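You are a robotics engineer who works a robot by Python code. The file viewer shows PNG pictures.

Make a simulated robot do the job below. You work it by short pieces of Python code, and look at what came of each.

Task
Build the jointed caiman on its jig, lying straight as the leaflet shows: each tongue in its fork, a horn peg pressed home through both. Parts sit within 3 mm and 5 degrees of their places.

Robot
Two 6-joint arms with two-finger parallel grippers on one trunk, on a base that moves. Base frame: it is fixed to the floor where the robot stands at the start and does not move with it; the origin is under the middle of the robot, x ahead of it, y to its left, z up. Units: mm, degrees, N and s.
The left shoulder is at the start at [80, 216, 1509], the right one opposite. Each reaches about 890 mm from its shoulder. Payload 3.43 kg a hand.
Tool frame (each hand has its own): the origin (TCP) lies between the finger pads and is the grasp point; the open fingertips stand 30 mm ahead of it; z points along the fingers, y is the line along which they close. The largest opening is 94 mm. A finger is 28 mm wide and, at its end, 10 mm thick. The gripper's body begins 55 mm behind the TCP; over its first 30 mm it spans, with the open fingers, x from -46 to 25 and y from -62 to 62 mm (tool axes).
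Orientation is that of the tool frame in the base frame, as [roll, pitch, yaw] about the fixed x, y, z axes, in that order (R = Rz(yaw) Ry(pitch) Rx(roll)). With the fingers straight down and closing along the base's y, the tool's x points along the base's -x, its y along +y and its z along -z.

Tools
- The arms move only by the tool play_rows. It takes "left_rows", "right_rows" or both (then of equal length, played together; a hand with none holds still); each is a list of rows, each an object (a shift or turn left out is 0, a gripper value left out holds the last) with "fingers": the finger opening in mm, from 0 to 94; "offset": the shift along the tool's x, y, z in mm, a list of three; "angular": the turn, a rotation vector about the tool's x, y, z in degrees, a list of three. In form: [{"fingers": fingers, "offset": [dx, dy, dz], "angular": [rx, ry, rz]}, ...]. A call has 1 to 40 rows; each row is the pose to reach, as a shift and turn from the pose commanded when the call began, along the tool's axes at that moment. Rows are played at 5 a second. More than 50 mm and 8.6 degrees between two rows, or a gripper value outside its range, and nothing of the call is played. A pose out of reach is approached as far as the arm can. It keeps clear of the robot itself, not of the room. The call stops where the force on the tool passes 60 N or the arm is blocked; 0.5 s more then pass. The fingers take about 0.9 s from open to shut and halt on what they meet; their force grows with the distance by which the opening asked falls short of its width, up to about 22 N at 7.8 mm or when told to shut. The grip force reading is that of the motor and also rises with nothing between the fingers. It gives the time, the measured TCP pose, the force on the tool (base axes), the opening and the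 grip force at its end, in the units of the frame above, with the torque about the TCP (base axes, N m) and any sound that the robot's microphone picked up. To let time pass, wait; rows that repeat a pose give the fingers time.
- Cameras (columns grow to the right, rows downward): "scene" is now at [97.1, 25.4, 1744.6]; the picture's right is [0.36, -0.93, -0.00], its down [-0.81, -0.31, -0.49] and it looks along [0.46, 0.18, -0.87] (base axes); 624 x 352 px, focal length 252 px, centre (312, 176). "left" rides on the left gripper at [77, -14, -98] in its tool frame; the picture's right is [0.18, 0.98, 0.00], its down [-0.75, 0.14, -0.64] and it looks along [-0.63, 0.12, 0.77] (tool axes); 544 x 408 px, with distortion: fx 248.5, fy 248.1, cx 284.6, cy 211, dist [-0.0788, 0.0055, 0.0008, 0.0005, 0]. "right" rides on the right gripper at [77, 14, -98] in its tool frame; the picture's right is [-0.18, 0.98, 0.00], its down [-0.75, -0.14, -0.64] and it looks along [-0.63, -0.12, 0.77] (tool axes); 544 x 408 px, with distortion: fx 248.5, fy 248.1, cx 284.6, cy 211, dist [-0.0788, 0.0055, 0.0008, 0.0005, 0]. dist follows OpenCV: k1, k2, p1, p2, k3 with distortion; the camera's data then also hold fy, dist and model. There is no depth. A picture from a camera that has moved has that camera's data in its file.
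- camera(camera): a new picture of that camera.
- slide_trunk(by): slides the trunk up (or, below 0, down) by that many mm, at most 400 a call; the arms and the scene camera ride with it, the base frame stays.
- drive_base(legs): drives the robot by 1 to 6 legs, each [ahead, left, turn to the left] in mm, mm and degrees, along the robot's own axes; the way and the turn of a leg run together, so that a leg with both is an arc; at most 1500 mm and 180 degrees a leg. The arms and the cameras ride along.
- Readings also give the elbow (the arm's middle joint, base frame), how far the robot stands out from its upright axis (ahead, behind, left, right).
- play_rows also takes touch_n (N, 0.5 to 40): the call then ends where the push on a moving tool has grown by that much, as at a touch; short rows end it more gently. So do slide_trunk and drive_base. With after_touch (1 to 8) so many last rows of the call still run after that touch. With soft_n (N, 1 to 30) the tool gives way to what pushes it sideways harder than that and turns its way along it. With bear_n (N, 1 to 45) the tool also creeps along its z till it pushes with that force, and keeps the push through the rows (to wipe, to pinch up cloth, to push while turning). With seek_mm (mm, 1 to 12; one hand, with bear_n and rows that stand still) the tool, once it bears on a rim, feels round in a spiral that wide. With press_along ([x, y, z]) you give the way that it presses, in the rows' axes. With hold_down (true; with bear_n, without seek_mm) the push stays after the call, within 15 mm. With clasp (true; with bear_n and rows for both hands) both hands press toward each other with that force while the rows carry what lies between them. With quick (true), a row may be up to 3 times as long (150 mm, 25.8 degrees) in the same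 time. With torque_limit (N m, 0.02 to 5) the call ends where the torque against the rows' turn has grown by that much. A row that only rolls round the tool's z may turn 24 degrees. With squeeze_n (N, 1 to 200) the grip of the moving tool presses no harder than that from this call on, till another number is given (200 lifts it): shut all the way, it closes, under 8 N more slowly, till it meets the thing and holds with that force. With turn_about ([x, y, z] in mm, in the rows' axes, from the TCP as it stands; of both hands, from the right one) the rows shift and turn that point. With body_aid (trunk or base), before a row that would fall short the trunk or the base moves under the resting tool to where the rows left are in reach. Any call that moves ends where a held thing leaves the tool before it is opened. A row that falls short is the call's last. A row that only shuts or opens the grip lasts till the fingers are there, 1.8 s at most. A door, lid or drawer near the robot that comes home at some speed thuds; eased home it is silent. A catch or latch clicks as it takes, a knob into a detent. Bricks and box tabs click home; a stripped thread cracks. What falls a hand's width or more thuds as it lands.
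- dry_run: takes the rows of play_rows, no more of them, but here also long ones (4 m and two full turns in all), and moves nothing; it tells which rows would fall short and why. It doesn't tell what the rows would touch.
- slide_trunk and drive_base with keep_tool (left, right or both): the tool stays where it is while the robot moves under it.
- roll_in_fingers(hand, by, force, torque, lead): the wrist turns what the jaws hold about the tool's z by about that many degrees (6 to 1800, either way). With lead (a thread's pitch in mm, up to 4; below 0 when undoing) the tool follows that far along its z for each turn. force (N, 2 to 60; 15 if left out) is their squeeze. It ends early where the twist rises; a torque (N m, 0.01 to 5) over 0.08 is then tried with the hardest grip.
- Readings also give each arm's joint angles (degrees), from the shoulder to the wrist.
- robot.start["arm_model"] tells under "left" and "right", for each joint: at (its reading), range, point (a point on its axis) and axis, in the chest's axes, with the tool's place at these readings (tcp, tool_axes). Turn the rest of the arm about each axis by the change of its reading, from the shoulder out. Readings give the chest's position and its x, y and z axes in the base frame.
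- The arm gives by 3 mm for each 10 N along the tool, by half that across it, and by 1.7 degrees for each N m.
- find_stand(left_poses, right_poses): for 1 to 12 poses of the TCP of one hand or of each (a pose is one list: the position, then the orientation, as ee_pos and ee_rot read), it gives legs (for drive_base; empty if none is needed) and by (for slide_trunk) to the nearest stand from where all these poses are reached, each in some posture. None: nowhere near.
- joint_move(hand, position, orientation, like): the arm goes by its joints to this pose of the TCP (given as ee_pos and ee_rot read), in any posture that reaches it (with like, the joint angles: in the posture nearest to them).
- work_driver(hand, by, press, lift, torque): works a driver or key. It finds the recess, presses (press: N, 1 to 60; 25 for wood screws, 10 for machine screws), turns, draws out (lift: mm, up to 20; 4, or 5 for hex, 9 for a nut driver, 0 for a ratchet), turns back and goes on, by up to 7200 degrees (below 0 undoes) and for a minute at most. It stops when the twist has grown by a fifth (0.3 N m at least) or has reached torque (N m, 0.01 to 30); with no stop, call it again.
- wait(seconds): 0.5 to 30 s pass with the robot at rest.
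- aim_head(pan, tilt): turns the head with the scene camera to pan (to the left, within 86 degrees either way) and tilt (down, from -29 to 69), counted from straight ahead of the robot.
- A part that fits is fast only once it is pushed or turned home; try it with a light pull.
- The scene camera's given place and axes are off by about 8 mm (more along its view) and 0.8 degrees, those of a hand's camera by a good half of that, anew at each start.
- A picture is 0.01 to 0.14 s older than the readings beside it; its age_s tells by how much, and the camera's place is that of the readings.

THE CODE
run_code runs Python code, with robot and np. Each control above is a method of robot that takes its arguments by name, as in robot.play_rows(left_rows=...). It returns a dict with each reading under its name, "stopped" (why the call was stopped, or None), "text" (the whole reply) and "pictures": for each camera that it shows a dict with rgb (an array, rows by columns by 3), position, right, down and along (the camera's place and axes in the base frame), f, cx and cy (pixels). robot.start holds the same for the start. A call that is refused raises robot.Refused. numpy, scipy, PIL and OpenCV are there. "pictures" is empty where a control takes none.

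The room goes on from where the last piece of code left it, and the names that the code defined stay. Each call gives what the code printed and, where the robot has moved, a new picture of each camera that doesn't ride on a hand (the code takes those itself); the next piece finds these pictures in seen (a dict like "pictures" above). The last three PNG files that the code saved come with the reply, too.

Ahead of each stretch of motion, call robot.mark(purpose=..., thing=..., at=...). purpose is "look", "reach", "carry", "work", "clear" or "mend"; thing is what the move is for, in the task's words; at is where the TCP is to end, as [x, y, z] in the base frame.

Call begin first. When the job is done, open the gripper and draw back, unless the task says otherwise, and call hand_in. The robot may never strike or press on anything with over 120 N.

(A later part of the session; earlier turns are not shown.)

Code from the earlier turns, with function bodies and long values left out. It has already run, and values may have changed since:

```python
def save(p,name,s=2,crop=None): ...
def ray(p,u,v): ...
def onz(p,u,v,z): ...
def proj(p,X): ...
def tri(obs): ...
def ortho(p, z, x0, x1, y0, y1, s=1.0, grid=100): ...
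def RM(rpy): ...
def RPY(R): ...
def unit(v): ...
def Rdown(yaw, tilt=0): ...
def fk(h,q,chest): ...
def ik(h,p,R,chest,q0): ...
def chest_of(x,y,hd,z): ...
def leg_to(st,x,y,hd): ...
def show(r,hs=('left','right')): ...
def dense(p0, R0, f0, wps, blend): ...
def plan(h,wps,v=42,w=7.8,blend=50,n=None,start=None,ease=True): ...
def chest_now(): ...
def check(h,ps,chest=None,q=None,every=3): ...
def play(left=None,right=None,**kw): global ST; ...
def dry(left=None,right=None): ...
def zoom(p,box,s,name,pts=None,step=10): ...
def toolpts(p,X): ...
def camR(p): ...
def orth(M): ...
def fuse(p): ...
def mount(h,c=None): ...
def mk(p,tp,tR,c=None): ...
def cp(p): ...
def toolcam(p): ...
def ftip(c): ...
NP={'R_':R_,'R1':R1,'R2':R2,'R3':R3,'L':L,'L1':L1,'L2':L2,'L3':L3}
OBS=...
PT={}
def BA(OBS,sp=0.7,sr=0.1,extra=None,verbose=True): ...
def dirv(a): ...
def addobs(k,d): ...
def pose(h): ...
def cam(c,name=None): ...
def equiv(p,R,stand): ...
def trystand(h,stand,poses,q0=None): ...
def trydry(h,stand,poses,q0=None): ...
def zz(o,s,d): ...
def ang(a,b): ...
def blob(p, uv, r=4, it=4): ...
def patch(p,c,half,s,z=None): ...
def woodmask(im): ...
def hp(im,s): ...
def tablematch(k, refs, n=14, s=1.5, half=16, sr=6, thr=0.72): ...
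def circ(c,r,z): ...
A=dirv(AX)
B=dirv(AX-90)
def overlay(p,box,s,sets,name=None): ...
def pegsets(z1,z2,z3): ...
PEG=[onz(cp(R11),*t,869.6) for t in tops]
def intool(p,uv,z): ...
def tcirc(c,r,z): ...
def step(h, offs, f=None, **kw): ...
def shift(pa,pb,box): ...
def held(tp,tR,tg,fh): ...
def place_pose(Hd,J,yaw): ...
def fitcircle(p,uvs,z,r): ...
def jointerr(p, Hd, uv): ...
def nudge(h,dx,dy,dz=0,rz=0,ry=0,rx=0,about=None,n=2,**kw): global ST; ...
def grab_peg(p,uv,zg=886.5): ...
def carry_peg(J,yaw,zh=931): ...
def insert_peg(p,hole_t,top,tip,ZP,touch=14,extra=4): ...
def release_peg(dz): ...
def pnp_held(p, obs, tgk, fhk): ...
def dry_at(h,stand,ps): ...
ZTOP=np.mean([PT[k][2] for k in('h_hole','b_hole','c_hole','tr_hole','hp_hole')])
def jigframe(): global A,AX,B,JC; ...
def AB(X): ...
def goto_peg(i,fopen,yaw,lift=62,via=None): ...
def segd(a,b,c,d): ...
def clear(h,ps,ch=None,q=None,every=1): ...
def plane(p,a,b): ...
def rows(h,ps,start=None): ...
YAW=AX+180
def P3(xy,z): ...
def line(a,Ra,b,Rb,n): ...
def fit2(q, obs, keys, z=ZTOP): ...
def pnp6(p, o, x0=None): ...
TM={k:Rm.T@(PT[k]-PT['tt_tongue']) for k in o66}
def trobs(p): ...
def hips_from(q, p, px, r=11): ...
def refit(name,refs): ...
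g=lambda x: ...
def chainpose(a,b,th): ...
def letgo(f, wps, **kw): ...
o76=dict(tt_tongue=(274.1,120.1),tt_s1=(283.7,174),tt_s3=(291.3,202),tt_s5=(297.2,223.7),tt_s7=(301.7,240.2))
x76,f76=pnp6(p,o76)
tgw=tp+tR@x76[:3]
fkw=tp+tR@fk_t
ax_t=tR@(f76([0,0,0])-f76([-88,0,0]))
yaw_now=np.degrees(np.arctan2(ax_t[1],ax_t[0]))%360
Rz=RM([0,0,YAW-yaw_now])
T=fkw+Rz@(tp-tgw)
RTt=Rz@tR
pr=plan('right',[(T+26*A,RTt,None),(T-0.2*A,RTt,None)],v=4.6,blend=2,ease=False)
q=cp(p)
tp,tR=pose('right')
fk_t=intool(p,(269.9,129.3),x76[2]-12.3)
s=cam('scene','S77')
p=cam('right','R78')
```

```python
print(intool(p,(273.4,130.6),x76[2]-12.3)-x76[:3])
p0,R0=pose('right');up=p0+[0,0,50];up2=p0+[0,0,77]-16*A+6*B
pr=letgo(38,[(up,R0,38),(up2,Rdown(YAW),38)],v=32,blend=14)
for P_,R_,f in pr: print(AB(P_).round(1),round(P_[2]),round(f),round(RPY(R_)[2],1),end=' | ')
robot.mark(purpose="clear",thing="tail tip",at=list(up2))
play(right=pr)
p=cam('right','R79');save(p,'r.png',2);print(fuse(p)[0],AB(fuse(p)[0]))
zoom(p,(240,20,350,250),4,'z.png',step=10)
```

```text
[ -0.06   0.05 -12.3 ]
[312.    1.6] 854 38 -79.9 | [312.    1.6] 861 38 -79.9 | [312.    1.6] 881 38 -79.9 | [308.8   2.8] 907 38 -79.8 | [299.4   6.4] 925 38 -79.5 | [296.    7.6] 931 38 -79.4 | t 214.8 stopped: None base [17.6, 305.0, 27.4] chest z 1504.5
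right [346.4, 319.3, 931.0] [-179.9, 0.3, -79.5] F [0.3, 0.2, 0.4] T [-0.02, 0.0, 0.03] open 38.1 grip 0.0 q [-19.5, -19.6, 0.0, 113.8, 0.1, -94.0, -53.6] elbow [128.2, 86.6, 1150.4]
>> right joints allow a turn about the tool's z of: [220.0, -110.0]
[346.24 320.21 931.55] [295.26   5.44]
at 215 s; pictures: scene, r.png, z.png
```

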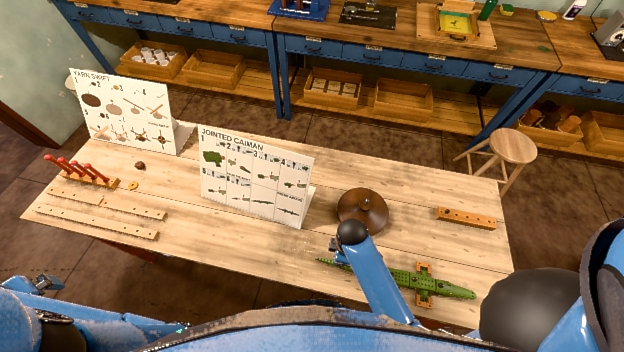

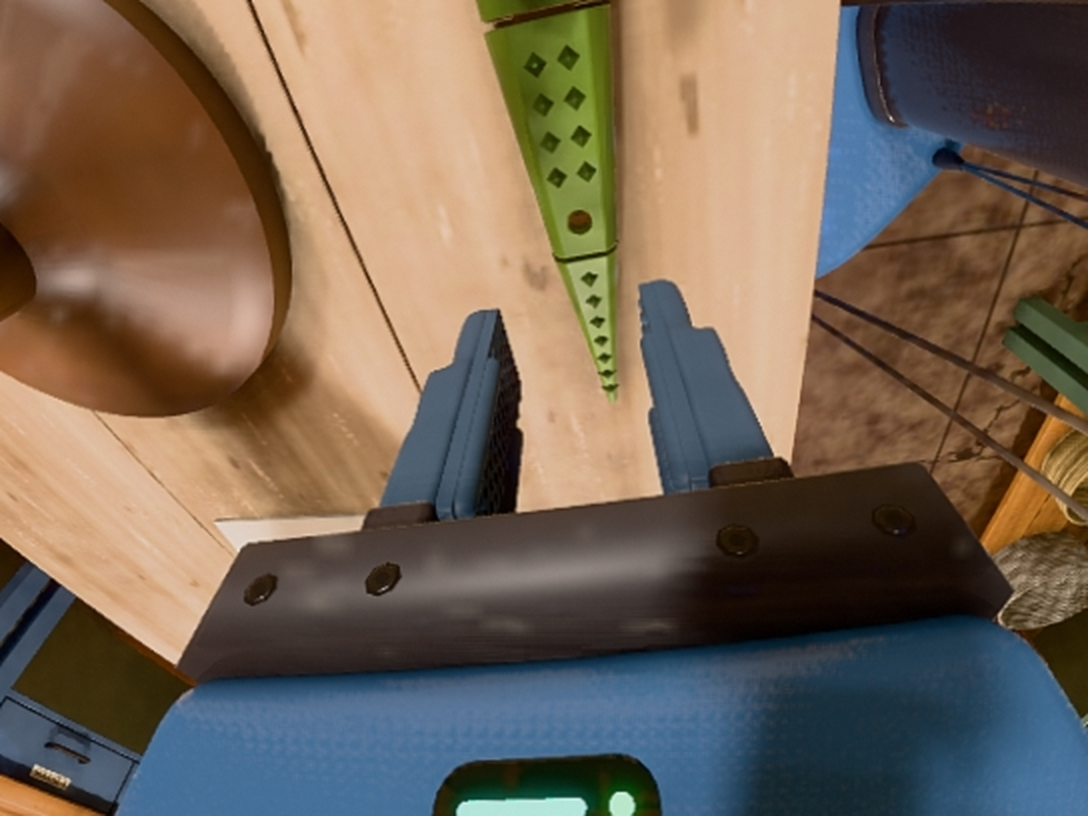

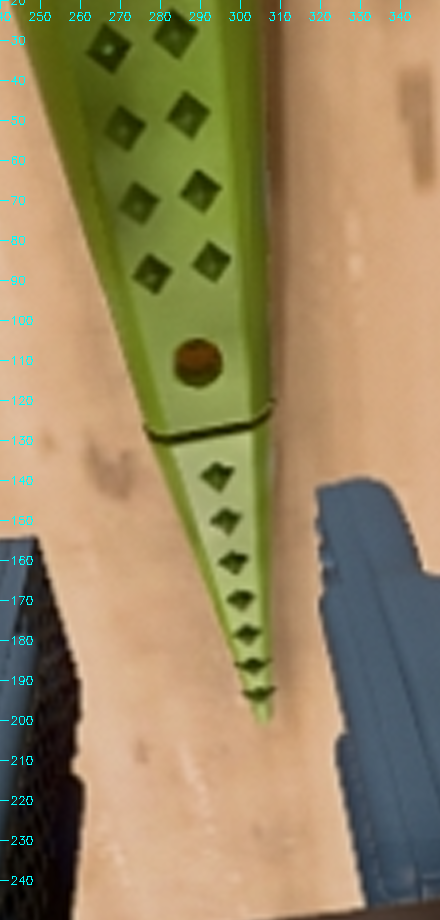

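```python
q=cp(p)
def tailline(q,p,pts):
    for n,(uv,z,r_) in pts.items(): print(n,AB(onz(q,*(blob(p,uv,r=r_) if r_ else uv),z)).round(1),end=' | ')
    print()
tailline(q,p,dict(s1l=((267,32),ZTOP,7),s1r=((283.7,28.5),ZTOP,7),J5=((289.4,110.5),ZTOP,0),t1=((294.3,138.8),849,5),t5=((301.7,178.5),836.7,4),t7=((304.7,193.3),829.9,0)))
J5=onz(q,289.4,110.5,ZTOP)
p0,R0=pose('right');pre=np.array([PEG[0][0]-1,PEG[0][1]+1,914.])
pr=plan('right',[(pre+[-30,28,14],Rdown(YAW),32),(pre,Rdown(YAW),32)],v=44,blend=20)
clear('right',pr,every=3);t=robot.dry_run(right_rows=rows('right',pr))['text'];print(t,[round(f) for _,_,f in pr]);assert 'every row' in t
robot.mark(purpose="reach",thing="horn peg",at=list(pre));play(right=pr,squeeze_n=200)
p=cam('right','R80');save(p,'r.png',2);q=cp(p)
uv=proj(q,PEG[0])[0];print(uv)
zoom(p,(int(uv[0])-25,int(uv[1])-25,int(uv[0])+25,int(uv[1])+25),14,'z.png',pts=[uv],step=5)
```

```text
s1l [228.6   5.7] | s1r [228.4  -4.3] | J5 [277.5   0.6] | t1 [300.4   0.7] | t5 [344.6   0.4] | t7 [366.7   0.2] | 
0 [355. 312. 931.] q [-16. -19.   0. 113.   0. -94. -57.] err 0.0 elbow [ 124.   90. 1150.] leaflet 234/158/157 spindle 160
3 [439. 232. 930.] q [  9. -14.   0. 109.   0. -95. -82.] err 0.0 elbow [ 135.  132. 1144.] leaflet 256/220/213 spindle 92
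6 [530. 146. 929.] q [  28.   -2.    0.   97.    0.  -95. -101.] err 0.0 elbow [ 210.  148. 1141.] leaflet 317/314/301 spindle 106
9 [620.  60. 928.] q [  39.   14.    0.   77.    0.  -91. -112.] err 0.0 elbow [ 308.  124. 1163.] leaflet 382/415/393 spindle 194
12 [679.   5. 914.] q [  44.   29.    0.   53.    0.  -81. -117.] err 0.0 elbow [ 383.   91. 1204.] leaflet 411/481/457 spindle 265
every row is in reach [38, 37, 37, 36, 36, 35, 34, 34, 33, 33, 32, 32, 32]
t 217.9 stopped: None base [17.5, 305.0, 27.4] chest z 1504.5
right [680.7, 4.6, 915.8] [179.8, 0.0, -79.3] F [-0.1, 0.8, 0.6] T [-0.03, 0.0, 0.03] open 32.3 grip 0.1 q [43.6, 28.5, 0.0, 53.3, -0.1, -81.8, -116.8] elbow [383.0, 92.3, 1202.9]
>> right joints allow a turn about the tool's z of: [280.0, -50.0]
[288.04 153.03]
at 218 s; pictures: scene, r.png, z.png
```

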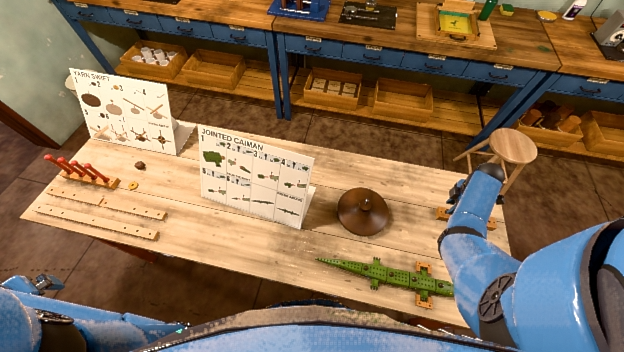

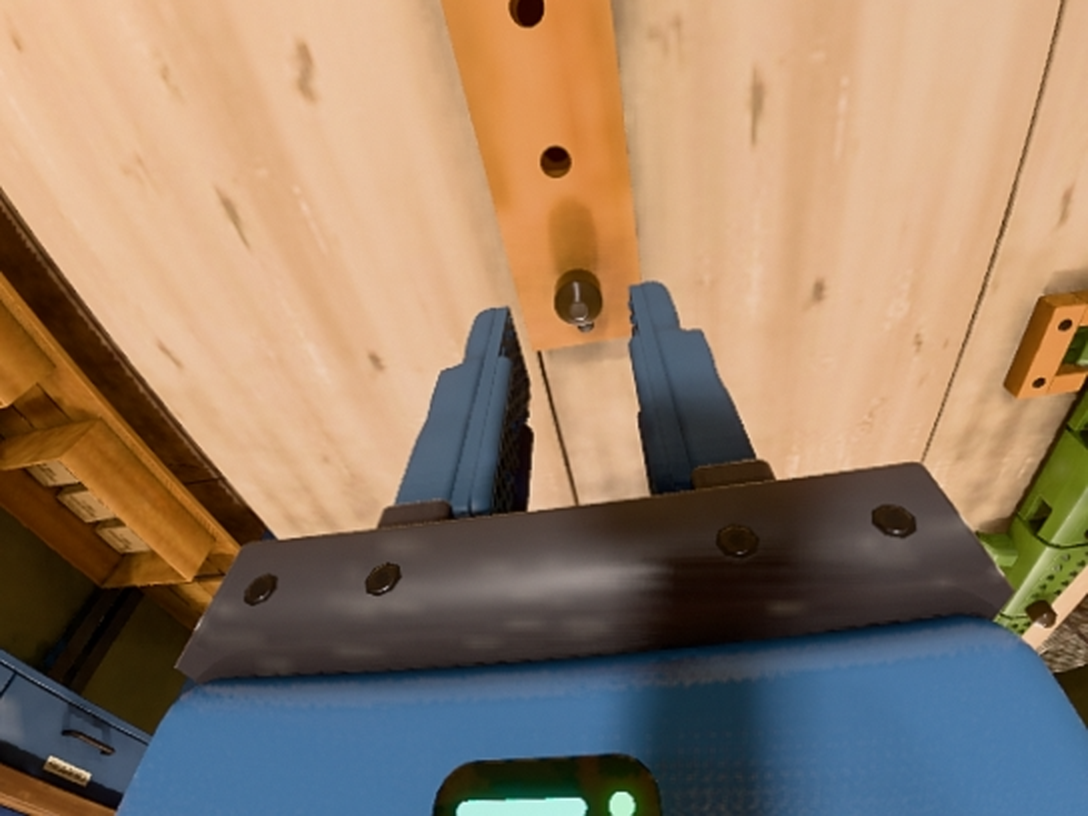

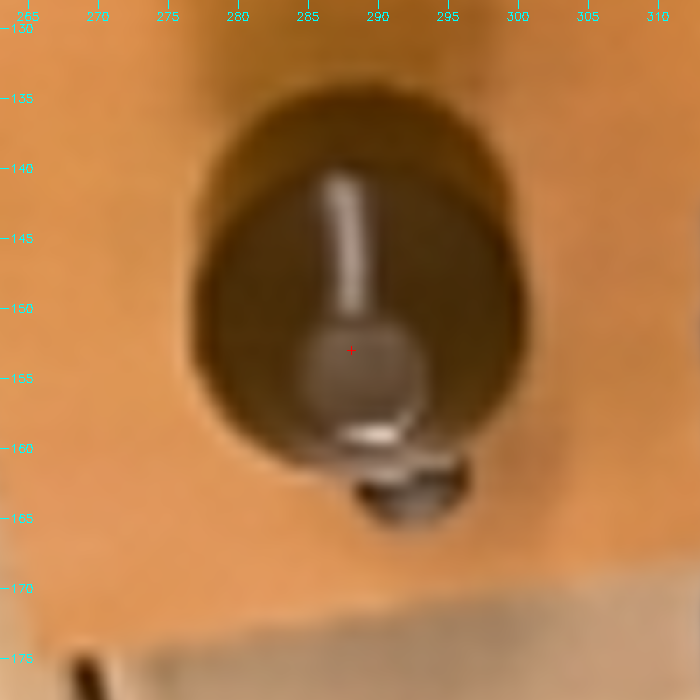

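```python
G=grab_peg(p,(289.0,155.0),889.8)
p=cam('right','R81');save(p,'r.png',2);print(fuse(p)[0])
zoom(p,(255,140,315,200),11,'z.png',step=5)
```

```text
peg [679.52   4.96 889.8 ]
t 219.7 stopped: None base [17.6, 305.0, 27.4] chest z 1504.5
right [678.1, 3.8, 889.7] [-179.7, 0.1, -79.4] F [0.7, 0.0, 0.4] T [-0.01, 0.0, -0.01] open 14.8 grip 21.6 q [43.9, 30.0, 0.0, 45.8, 0.2, -75.5, -117.2] elbow [392.4, 88.4, 1206.7]
>> right joints allow a turn about the tool's z of: [290.0, -50.0]
[678.71   3.8  889.57]
at 220 s; pictures: scene, r.png, z.png
```

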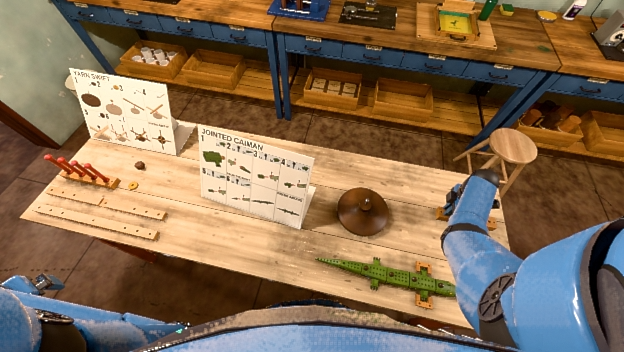

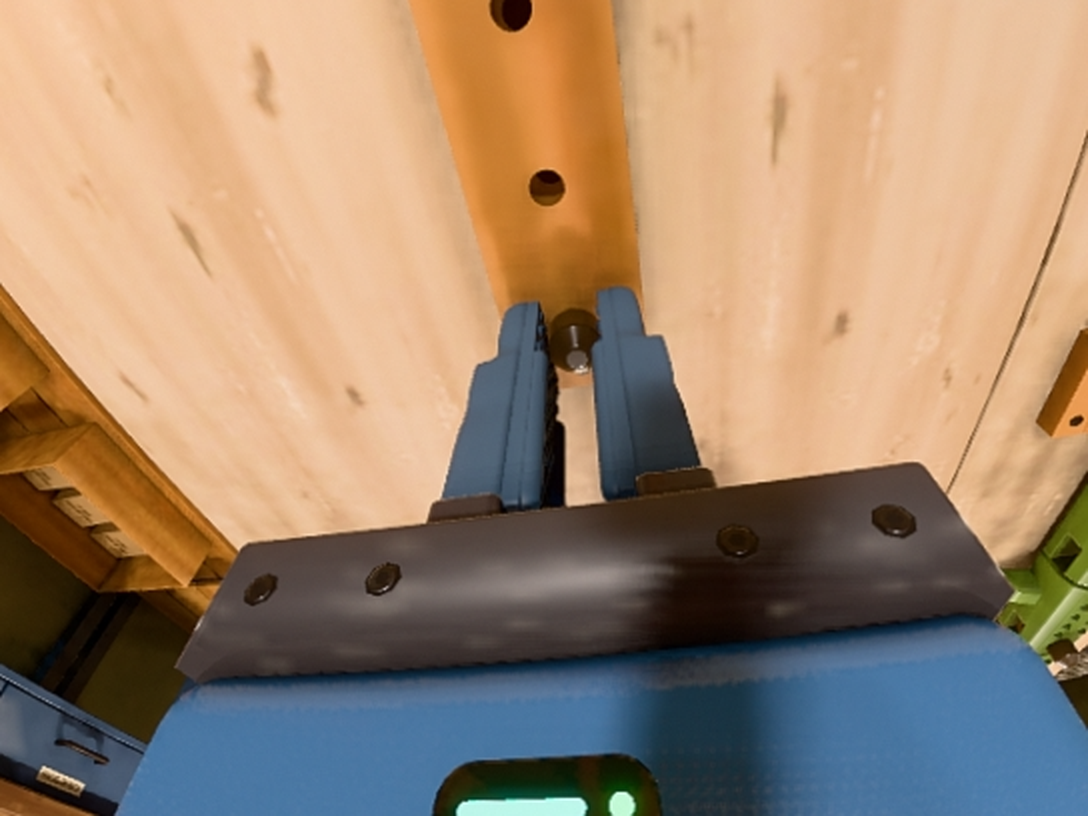

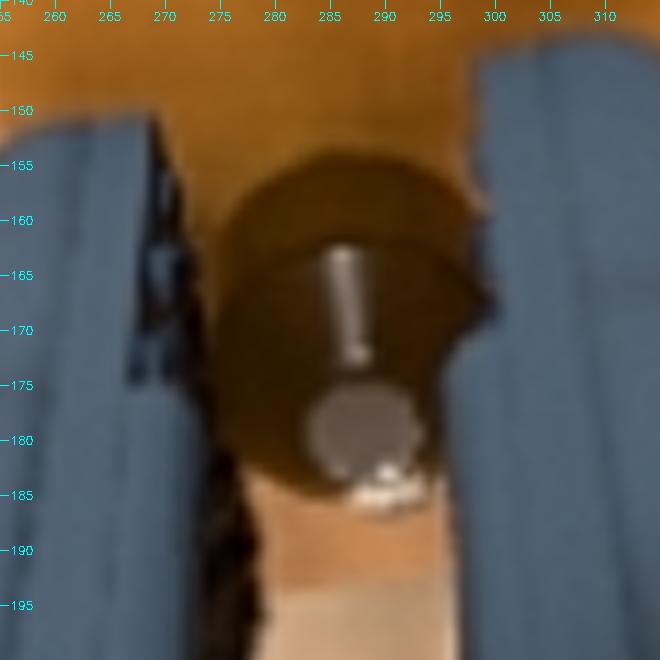

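```python
ZP=fuse(p)[0][2]-869.6;print(ZP,intool(p,(288.1,179.4),ZP),AB(J5))
carry_peg(J5,YAW,935)
p=cam('right','R82');save(p,'r.png',2);print(fuse(p)[0])
zoom(p,(255,105,315,190),11,'z.png',step=5)
```

```text
19.970521954620267 [-0.66 -0.03 19.97] [277.47   0.61]
0 p [679.   4. 899.] q [  44.   29.    0.   48.    0.  -78. -117.] err 0.0 elbow [ 388.   89. 1207.] wrist [ 678.    3. 1104.]
5 p [572.  99. 945.] q [  35.    5.    0.   92.    0.  -97. -108.] err 0.0 elbow [ 255.  140. 1147.] wrist [ 572.   99. 1150.]
10 p [429. 226. 944.] q [ 10. -16.   0. 113.   0. -97. -83.] err 0.0 elbow [ 125.  129. 1146.] wrist [ 429.  226. 1149.]
14 p [345. 302. 935.] q [-17. -22.   0. 116.   0. -94. -57.] err 0.0 elbow [ 115.   80. 1154.] wrist [ 345.  302. 1140.]
every row is in reach
t 223.2 stopped: None base [17.6, 305.0, 27.4] chest z 1504.5
right [344.6, 303.0, 932.4] [-179.9, -0.3, -79.3] F [-0.5, -0.4, -0.5] T [0.01, 0.0, 0.0] open 14.8 grip 21.8 q [-17.5, -21.5, 0.0, 115.3, -0.4, -94.1, -55.8] elbow [117.4, 80.4, 1153.8]
>> right joints allow a turn about the tool's z of: [220.0, -110.0]
[344.61 303.42 932.67]
at 223 s; pictures: scene, r.png, z.png
```

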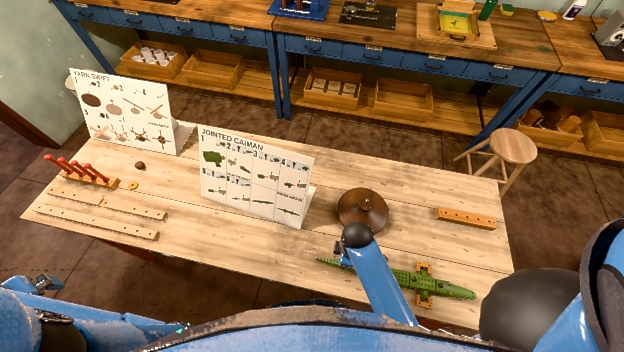

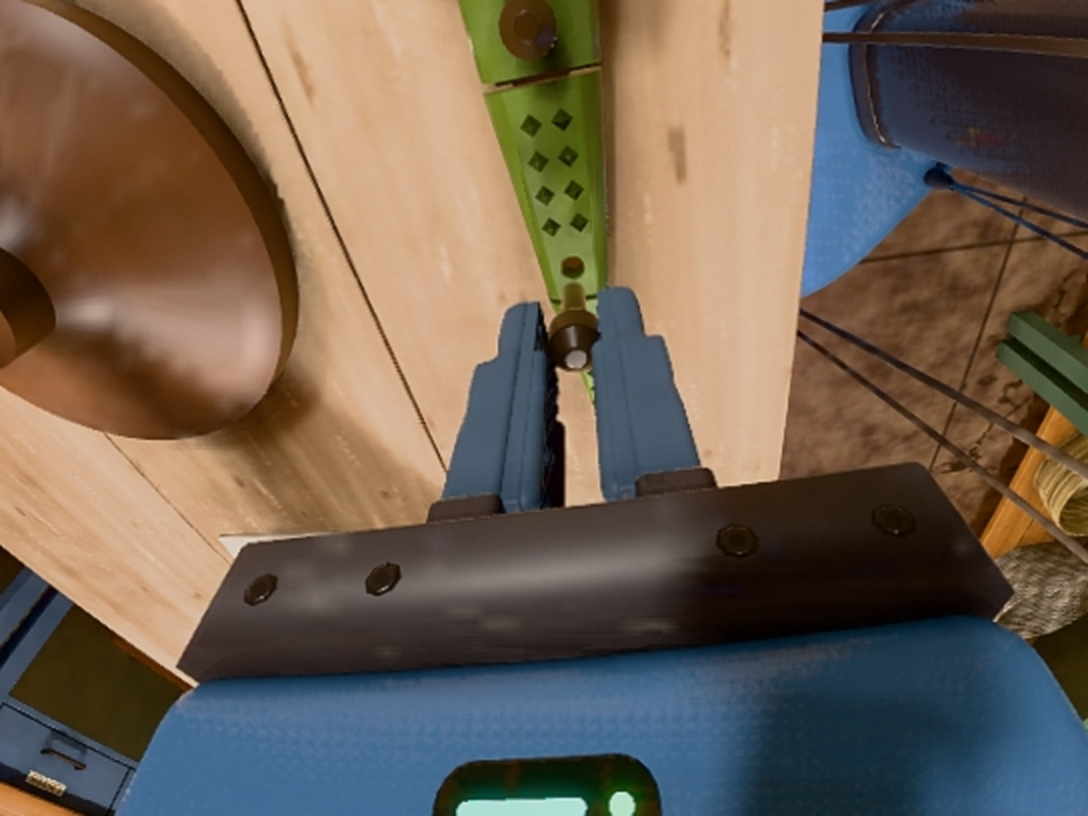

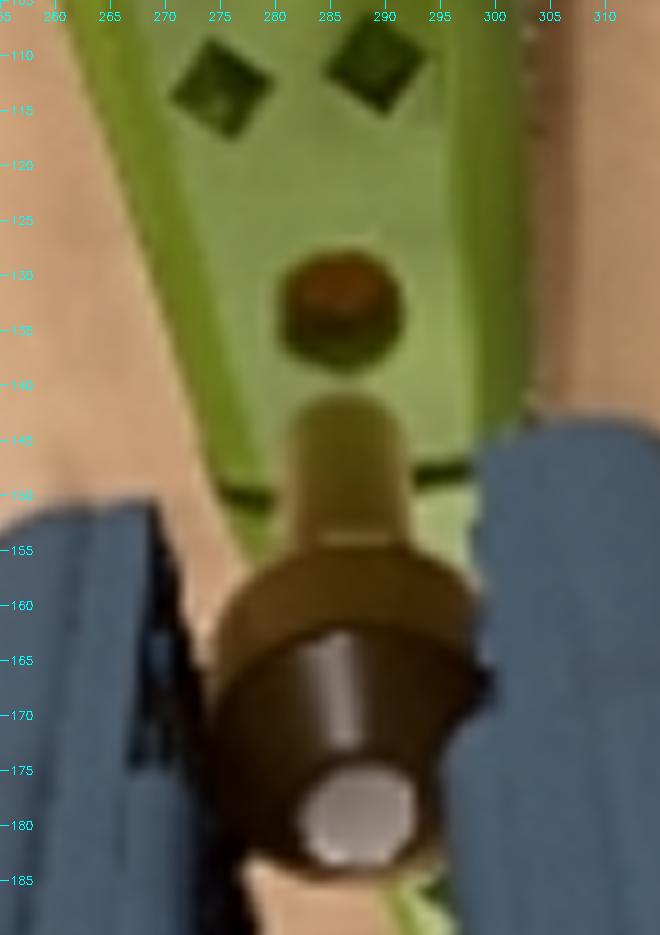

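```python
tp,tR=pose('right')
top=intool(p,(287.6,179.2),ZP);tip=intool(p,(286.4,143.5),ZP+47.5);hole=intool(p,(286.0,133.2),tp[2]-ZTOP)
print(top,tip,hole,AB(tp+tR@hole))
q=cp(p);tailline(q,p,dict(p4=((264,15),866,0),s1l=((265.5,62.3),ZTOP,6),s1r=((281,59.5),ZTOP,6),s4l=((275,113),ZTOP,5),s4r=((289,110.7),ZTOP,5)))
```

```text
[-0.48 -0.28 19.97] [-0.64 -0.64 67.47] [ 1.69 -0.44 80.52] [276.79   1.2 ]
p4 [202.9   0.2] | s1l [227.7   5.8] | s1r [227.9  -4.1] | s4l [260.7   6.1] | s4r [260.7  -3.9] |
at 223 s; pictures: none, as the robot has not moved
```

```python
T=insert_peg(p,hole,top,tip,ZP,touch=20,extra=6)
p=cam('right','R83');save(p,'r.png',2);print(fuse(p)[0],AB(fuse(p)[0]))
zoom(p,(240,120,330,240),8,'z.png',step=5)
```

```text
home [345.23 300.69 886.74]
t 225.8 stopped: None base [17.6, 305.0, 27.4] chest z 1503.9
right [344.1, 301.0, 886.7] [-179.9, 0.2, -79.2] F [0.0, 0.8, 15.3] T [0.0, 0.03, -0.04] open 14.8 grip 22.3 q [-16.1, -21.0, 0.0, 106.5, 0.1, -85.3, -57.2] elbow [115.5, 83.4, 1153.5]
>> right joints allow a turn about the tool's z of: [230.0, -110.0]
>> heard: snap
[344.85 300.51 886.41] [276.16   0.44]
at 226 s; pictures: scene, r.png, z.png
```

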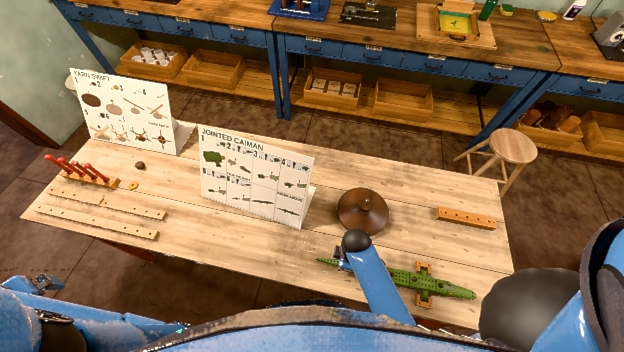

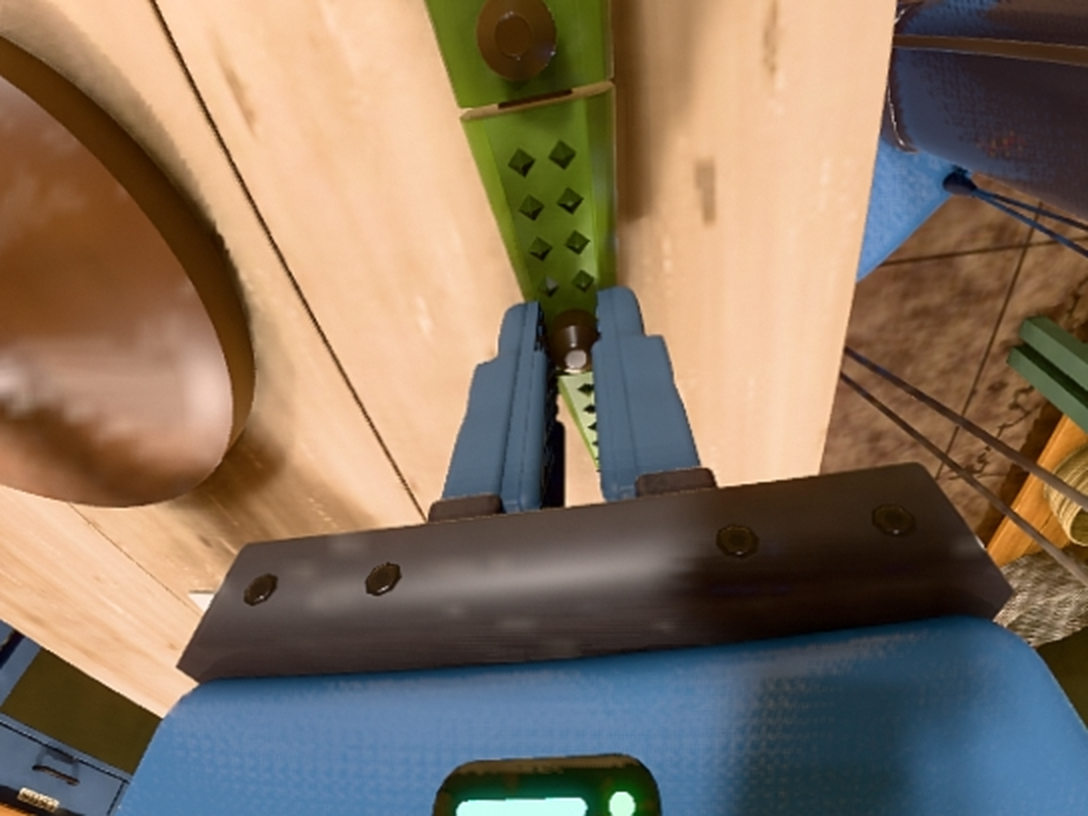

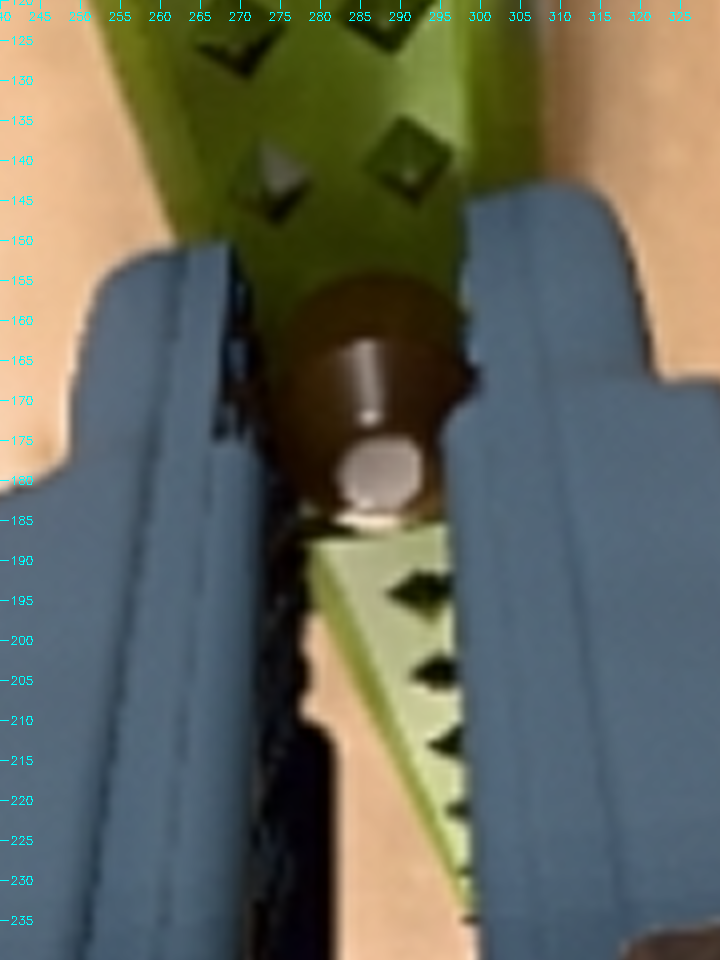

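```python
q=cp(p)
robot.mark(purpose="work",thing="horn peg",at=list(q['tp']+[0,0,2]))
nudge('right',0,0,-7.6,n=3)
p=cam('right','R84');save(p,'r.png',2);print(fuse(p)[0],AB(fuse(p)[0]))
print('tail root in picture',shift(NP['R83'],p,(250,68,296,130)),'table',shift(NP['R83'],p,(335,70,375,120)),shift(NP['R83'],p,(90,15,140,80)))
zoom(p,(240,120,330,240),8,'z.png',step=5)
```

```text
t 226.8 stopped: None base [17.5, 305.0, 27.4] chest z 1504.9
right [343.9, 299.5, 888.3] [179.9, 0.2, -79.3] F [0.0, 1.0, 0.0] T [0.08, 0.06, -0.02] open 14.8 grip 21.9 q [-16.2, -21.1, 0.0, 107.0, 0.1, -85.9, -57.0] elbow [119.8, 82.3, 1152.7]
>> right joints allow a turn about the tool's z of: [230.0, -110.0]
[344.38 300.19 888.56] [275.93  -0.09]
tail root in picture (array([ 0.03, -0.79], dtype=float32), 1.0) table (array([-2.06, -0.08], dtype=float32), 1.0) (array([0.08, 0.07], dtype=float32), 1.0)
at 227 s; pictures: scene, r.png, z.png
```

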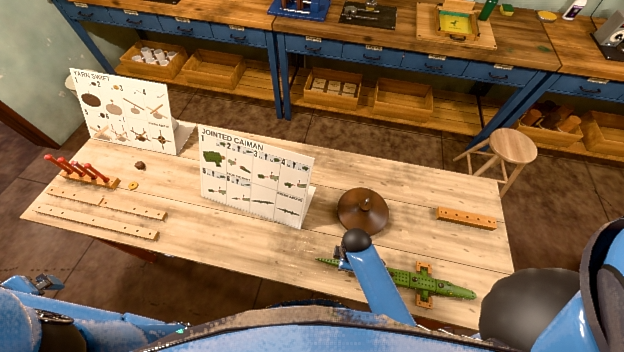

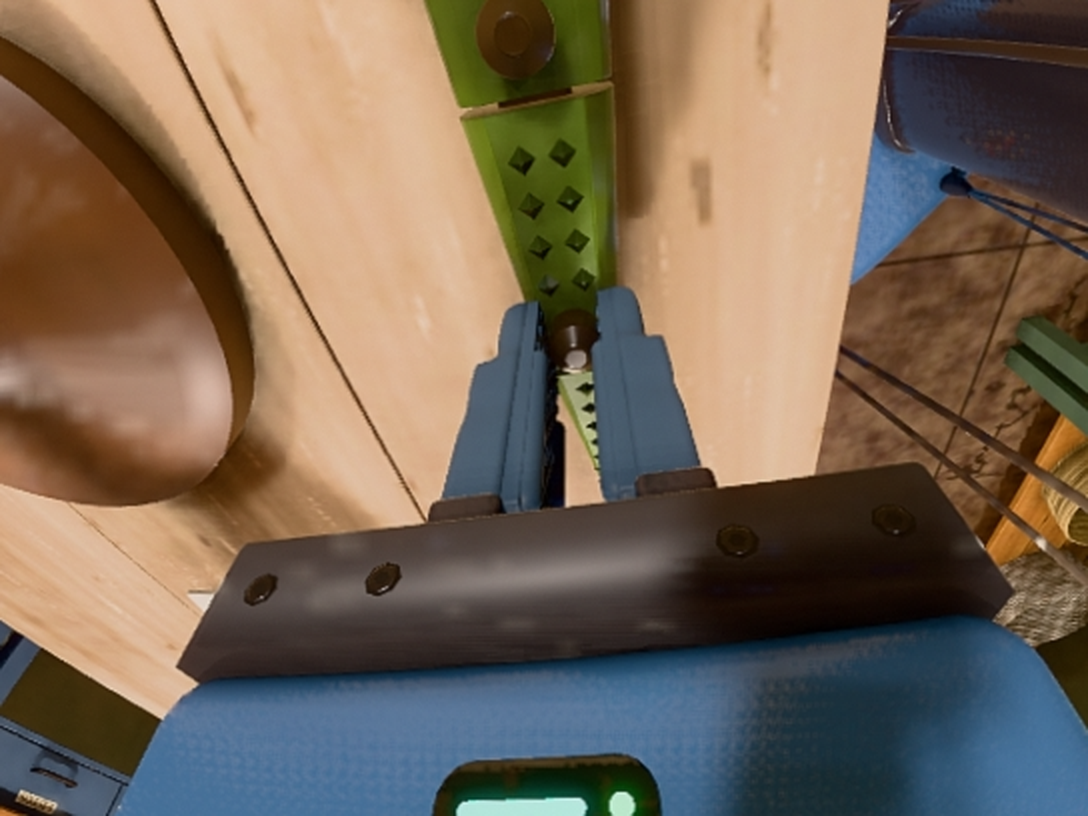

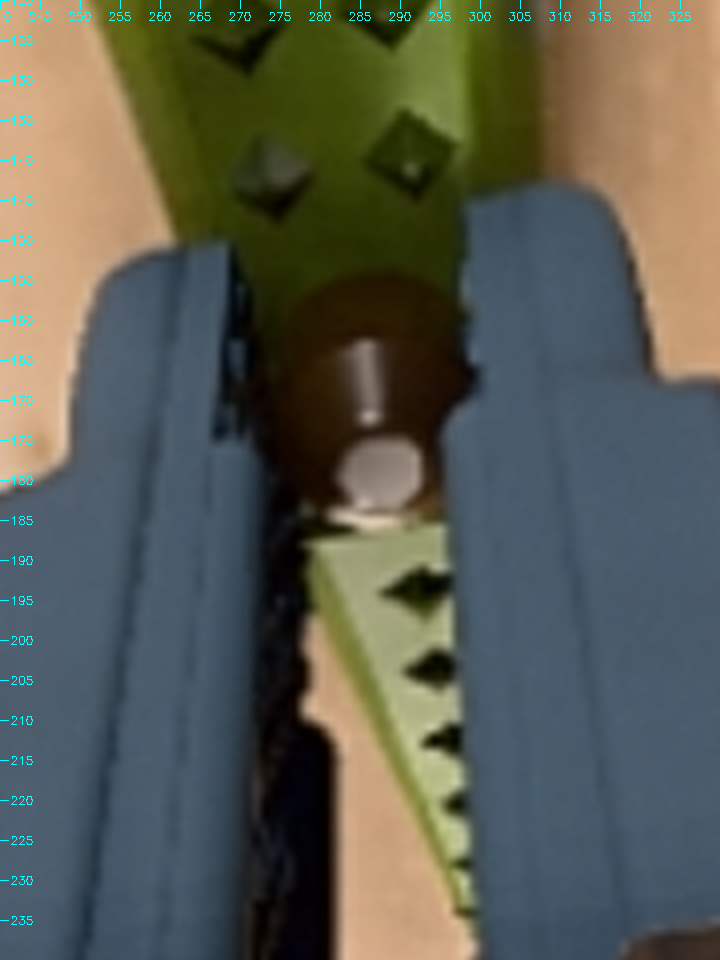

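```python
robot.mark(purpose="work",thing="horn peg",at=list(fuse(p)[0]+[0,0,2.5]))
nudge('right',0,0,-2.5,n=2)
p=cam('right','R85');save(p,'r.png',2);print(fuse(p)[0],AB(fuse(p)[0]))
for a in ('R83','R84'):
    print(a,'root rear',shift(NP[a],p,(262,112,299,148)),'root front',shift(NP[a],p,(250,68,296,110)),'peg4',shift(NP[a],p,(234,4,284,45)),'table',shift(NP[a],p,(335,70,375,120)),shift(NP[a],p,(90,15,140,80)),'knob',shift(NP[a],p,(278,158,296,186)))
zoom(p,(240,120,330,240),8,'z.png',step=5)
```

```text
t 227.4 stopped: None base [17.5, 305.0, 27.4] chest z 1505.0
right [344.3, 300.2, 889.8] [179.9, 0.2, -79.3] F [-0.3, -0.6, -1.2] T [0.08, 0.02, -0.02] open 14.8 grip 21.8 q [-16.3, -21.1, 0.0, 107.5, 0.2, -86.3, -57.0] elbow [117.3, 82.8, 1152.5]
>> right joints allow a turn about the tool's z of: [230.0, -110.0]
[344.39 300.83 889.89] [276.56   0.04]
R83 root rear (array([ 0.07, -1.37], dtype=float32), 0.99) root front (array([ 0.14, -1.48], dtype=float32), 0.99) peg4 (array([-0.67, -1.74], dtype=float32), 0.84) table (array([-2.49, -1.49], dtype=float32), 1.0) (array([ 2.9 , -1.14], dtype=float32), 0.99) knob (array([ 0.09, -0.08], dtype=float32), 1.0)
R84 root rear (array([-0.02, -0.61], dtype=float32), 0.99) root front (array([ 0.13, -0.68], dtype=float32), 0.99) peg4 (array([ 0.05, -1.56], dtype=float32), 0.82) table (array([-0.43, -1.41], dtype=float32), 1.0) (array([ 2.73, -1.47], dtype=float32), 0.99) knob (array([ 0.1 , -0.05], dtype=float32), 0.99)
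at 227 s; pictures: scene, r.png, z.png
```

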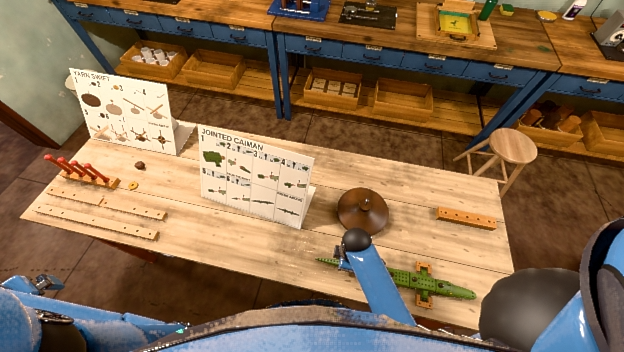

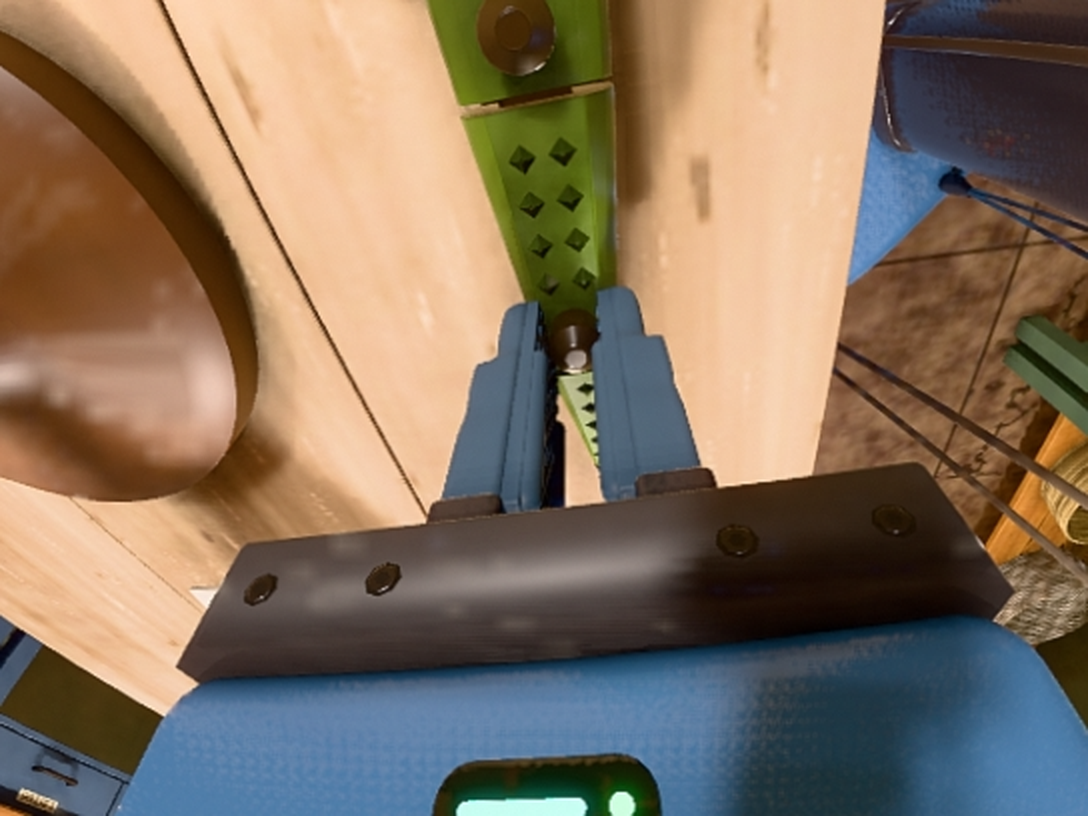

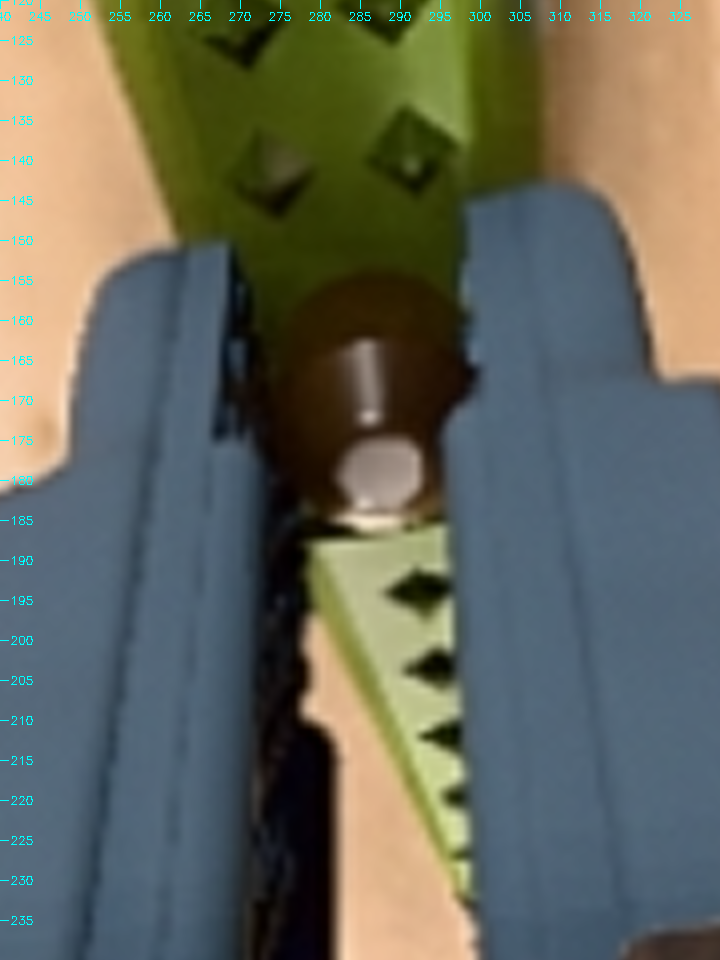

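```python
p0,R0=pose('right');p1=p0+R0@[0,0,4.0];up=p1+[0,0,56]
pr=[(p0+R0@[0,0,2.4],R0,0),(p1,R0,0),(p1,R0,28),(p1+[0,0,7],R0,28),(p1+[0,0,24],R0,32),(p1+[0,0,44],R0,42),(up,R0,50)]
robot.mark(purpose="clear",thing="horn peg",at=list(up))
play(right=pr)
p=cam('right','R86');save(p,'r.png',2);print(fuse(p)[0],AB(fuse(p)[0]))
zoom(p,(230,0,350,240),4,'z.png',step=10)
```

```text
t 229.6 stopped: None base [17.5, 305.0, 27.4] chest z 1505.0
right [343.7, 300.1, 943.3] [180.0, 0.3, -79.3] F [-0.3, -0.1, 0.4] T [0.0, 0.0, 0.01] open 50.0 grip 0.1 q [-16.2, -22.2, 0.0, 117.8, 0.1, -95.4, -57.1] elbow [111.2, 78.6, 1153.6]
>> right joints allow a turn about the tool's z of: [230.0, -110.0]
[343.68 300.24 943.24] [276.11  -0.76]
at 230 s; pictures: scene, r.png, z.png
```

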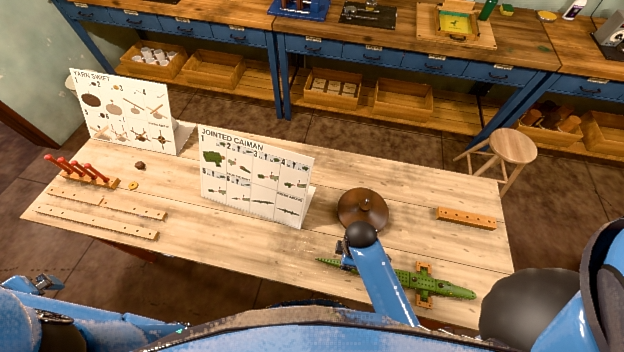

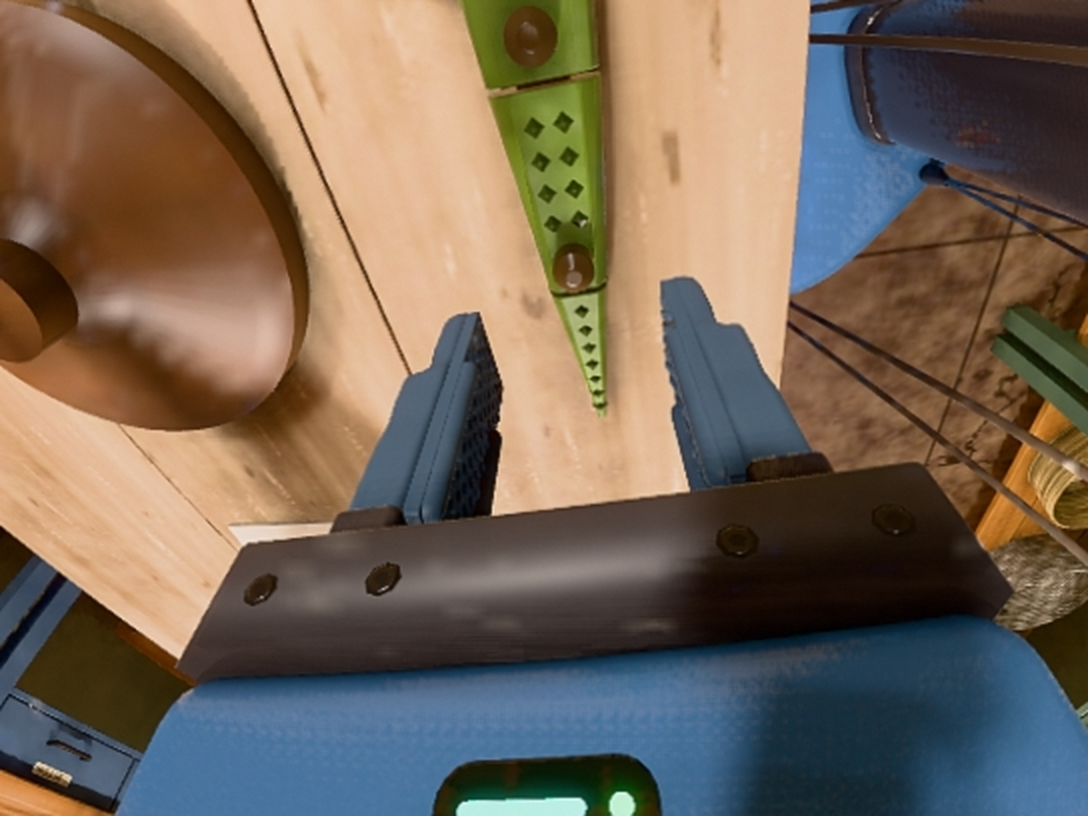

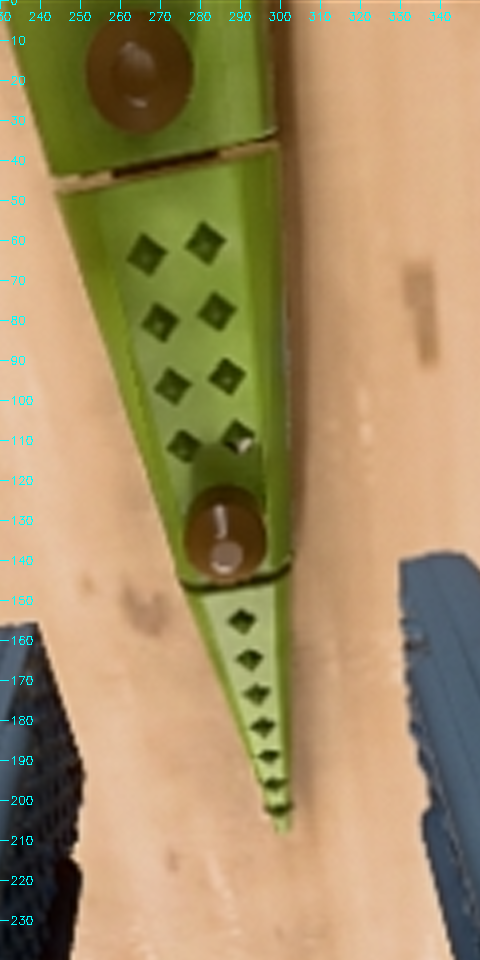

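```python
refit('R86',['R79','R64','R57','R53']);refit('R79',['R64','R57','R77']);BA(OBS,verbose=False)
q=cp(p)
tailline(q,p,dict(p4=((264.5,17),866,0),s1l=((266.5,63.5),ZTOP,6),s1r=((281.3,60.5),ZTOP,6),s3l=((273,96.3),ZTOP,5),s3r=((286.7,94),ZTOP,5),p5=((286.4,138.7),866,0),t1=((290.5,155.2),849,4),t3=((294.2,173.2),842.6,4),t5=((297.2,189),836.7,0),t7=((299.7,201.7),829.9,0)))
print('jig',[AB(PT[k]).round(1) for k in ('j_fl','j_fr','j_nl','j_nr','J1','J2','c_hole','c_n1','c_n2','c_f2')])
s=cam('scene','S86');zoom(s,(300,225,490,325),6,'z.png',step=20)
print('head',shift(NP['S65'],s,(436,274,478,302)),'chest',shift(NP['S65'],s,(414,272,436,290)),'jig',shift(NP['S65'],s,(412,258,436,272)),shift(NP['S65'],s,(412,293,436,311)))
l=cam('left','L86');save(l,'l.png',1.5)
```

```text
matches 9
matches 5
p4 [199.7  -0.6] | s1l [226.    4.8] | s1r [226.1  -5.4] | s3l [248.1   4.7] | s3r [248.1  -5.2] | p5 [276.   -0.1] | t1 [298.4   0.1] | t3 [320.8   0.1] | t5 [342.7   0.3] | t7 [364.3   0.4] | 
jig [array([16. , 64.1]), array([-16.1,  64. ]), array([ 16. , -64.3]), array([-15.9, -64.3]), array([-41.7,   0. ]), array([42.9, -0.1]), array([43.1,  0. ]), array([-17.1,  -8. ]), array([-6.3, -8. ]), array([-6.2,  7.9])]
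head (array([-0.15, -0.16], dtype=float32), 1.0) chest (array([0.13, 0.05], dtype=float32), 0.98) jig (array([-0.02, -0.11], dtype=float32), 0.99) (array([-0.21,  0.05], dtype=float32), 0.95)
at 230 s; pictures: z.png, l.png
```

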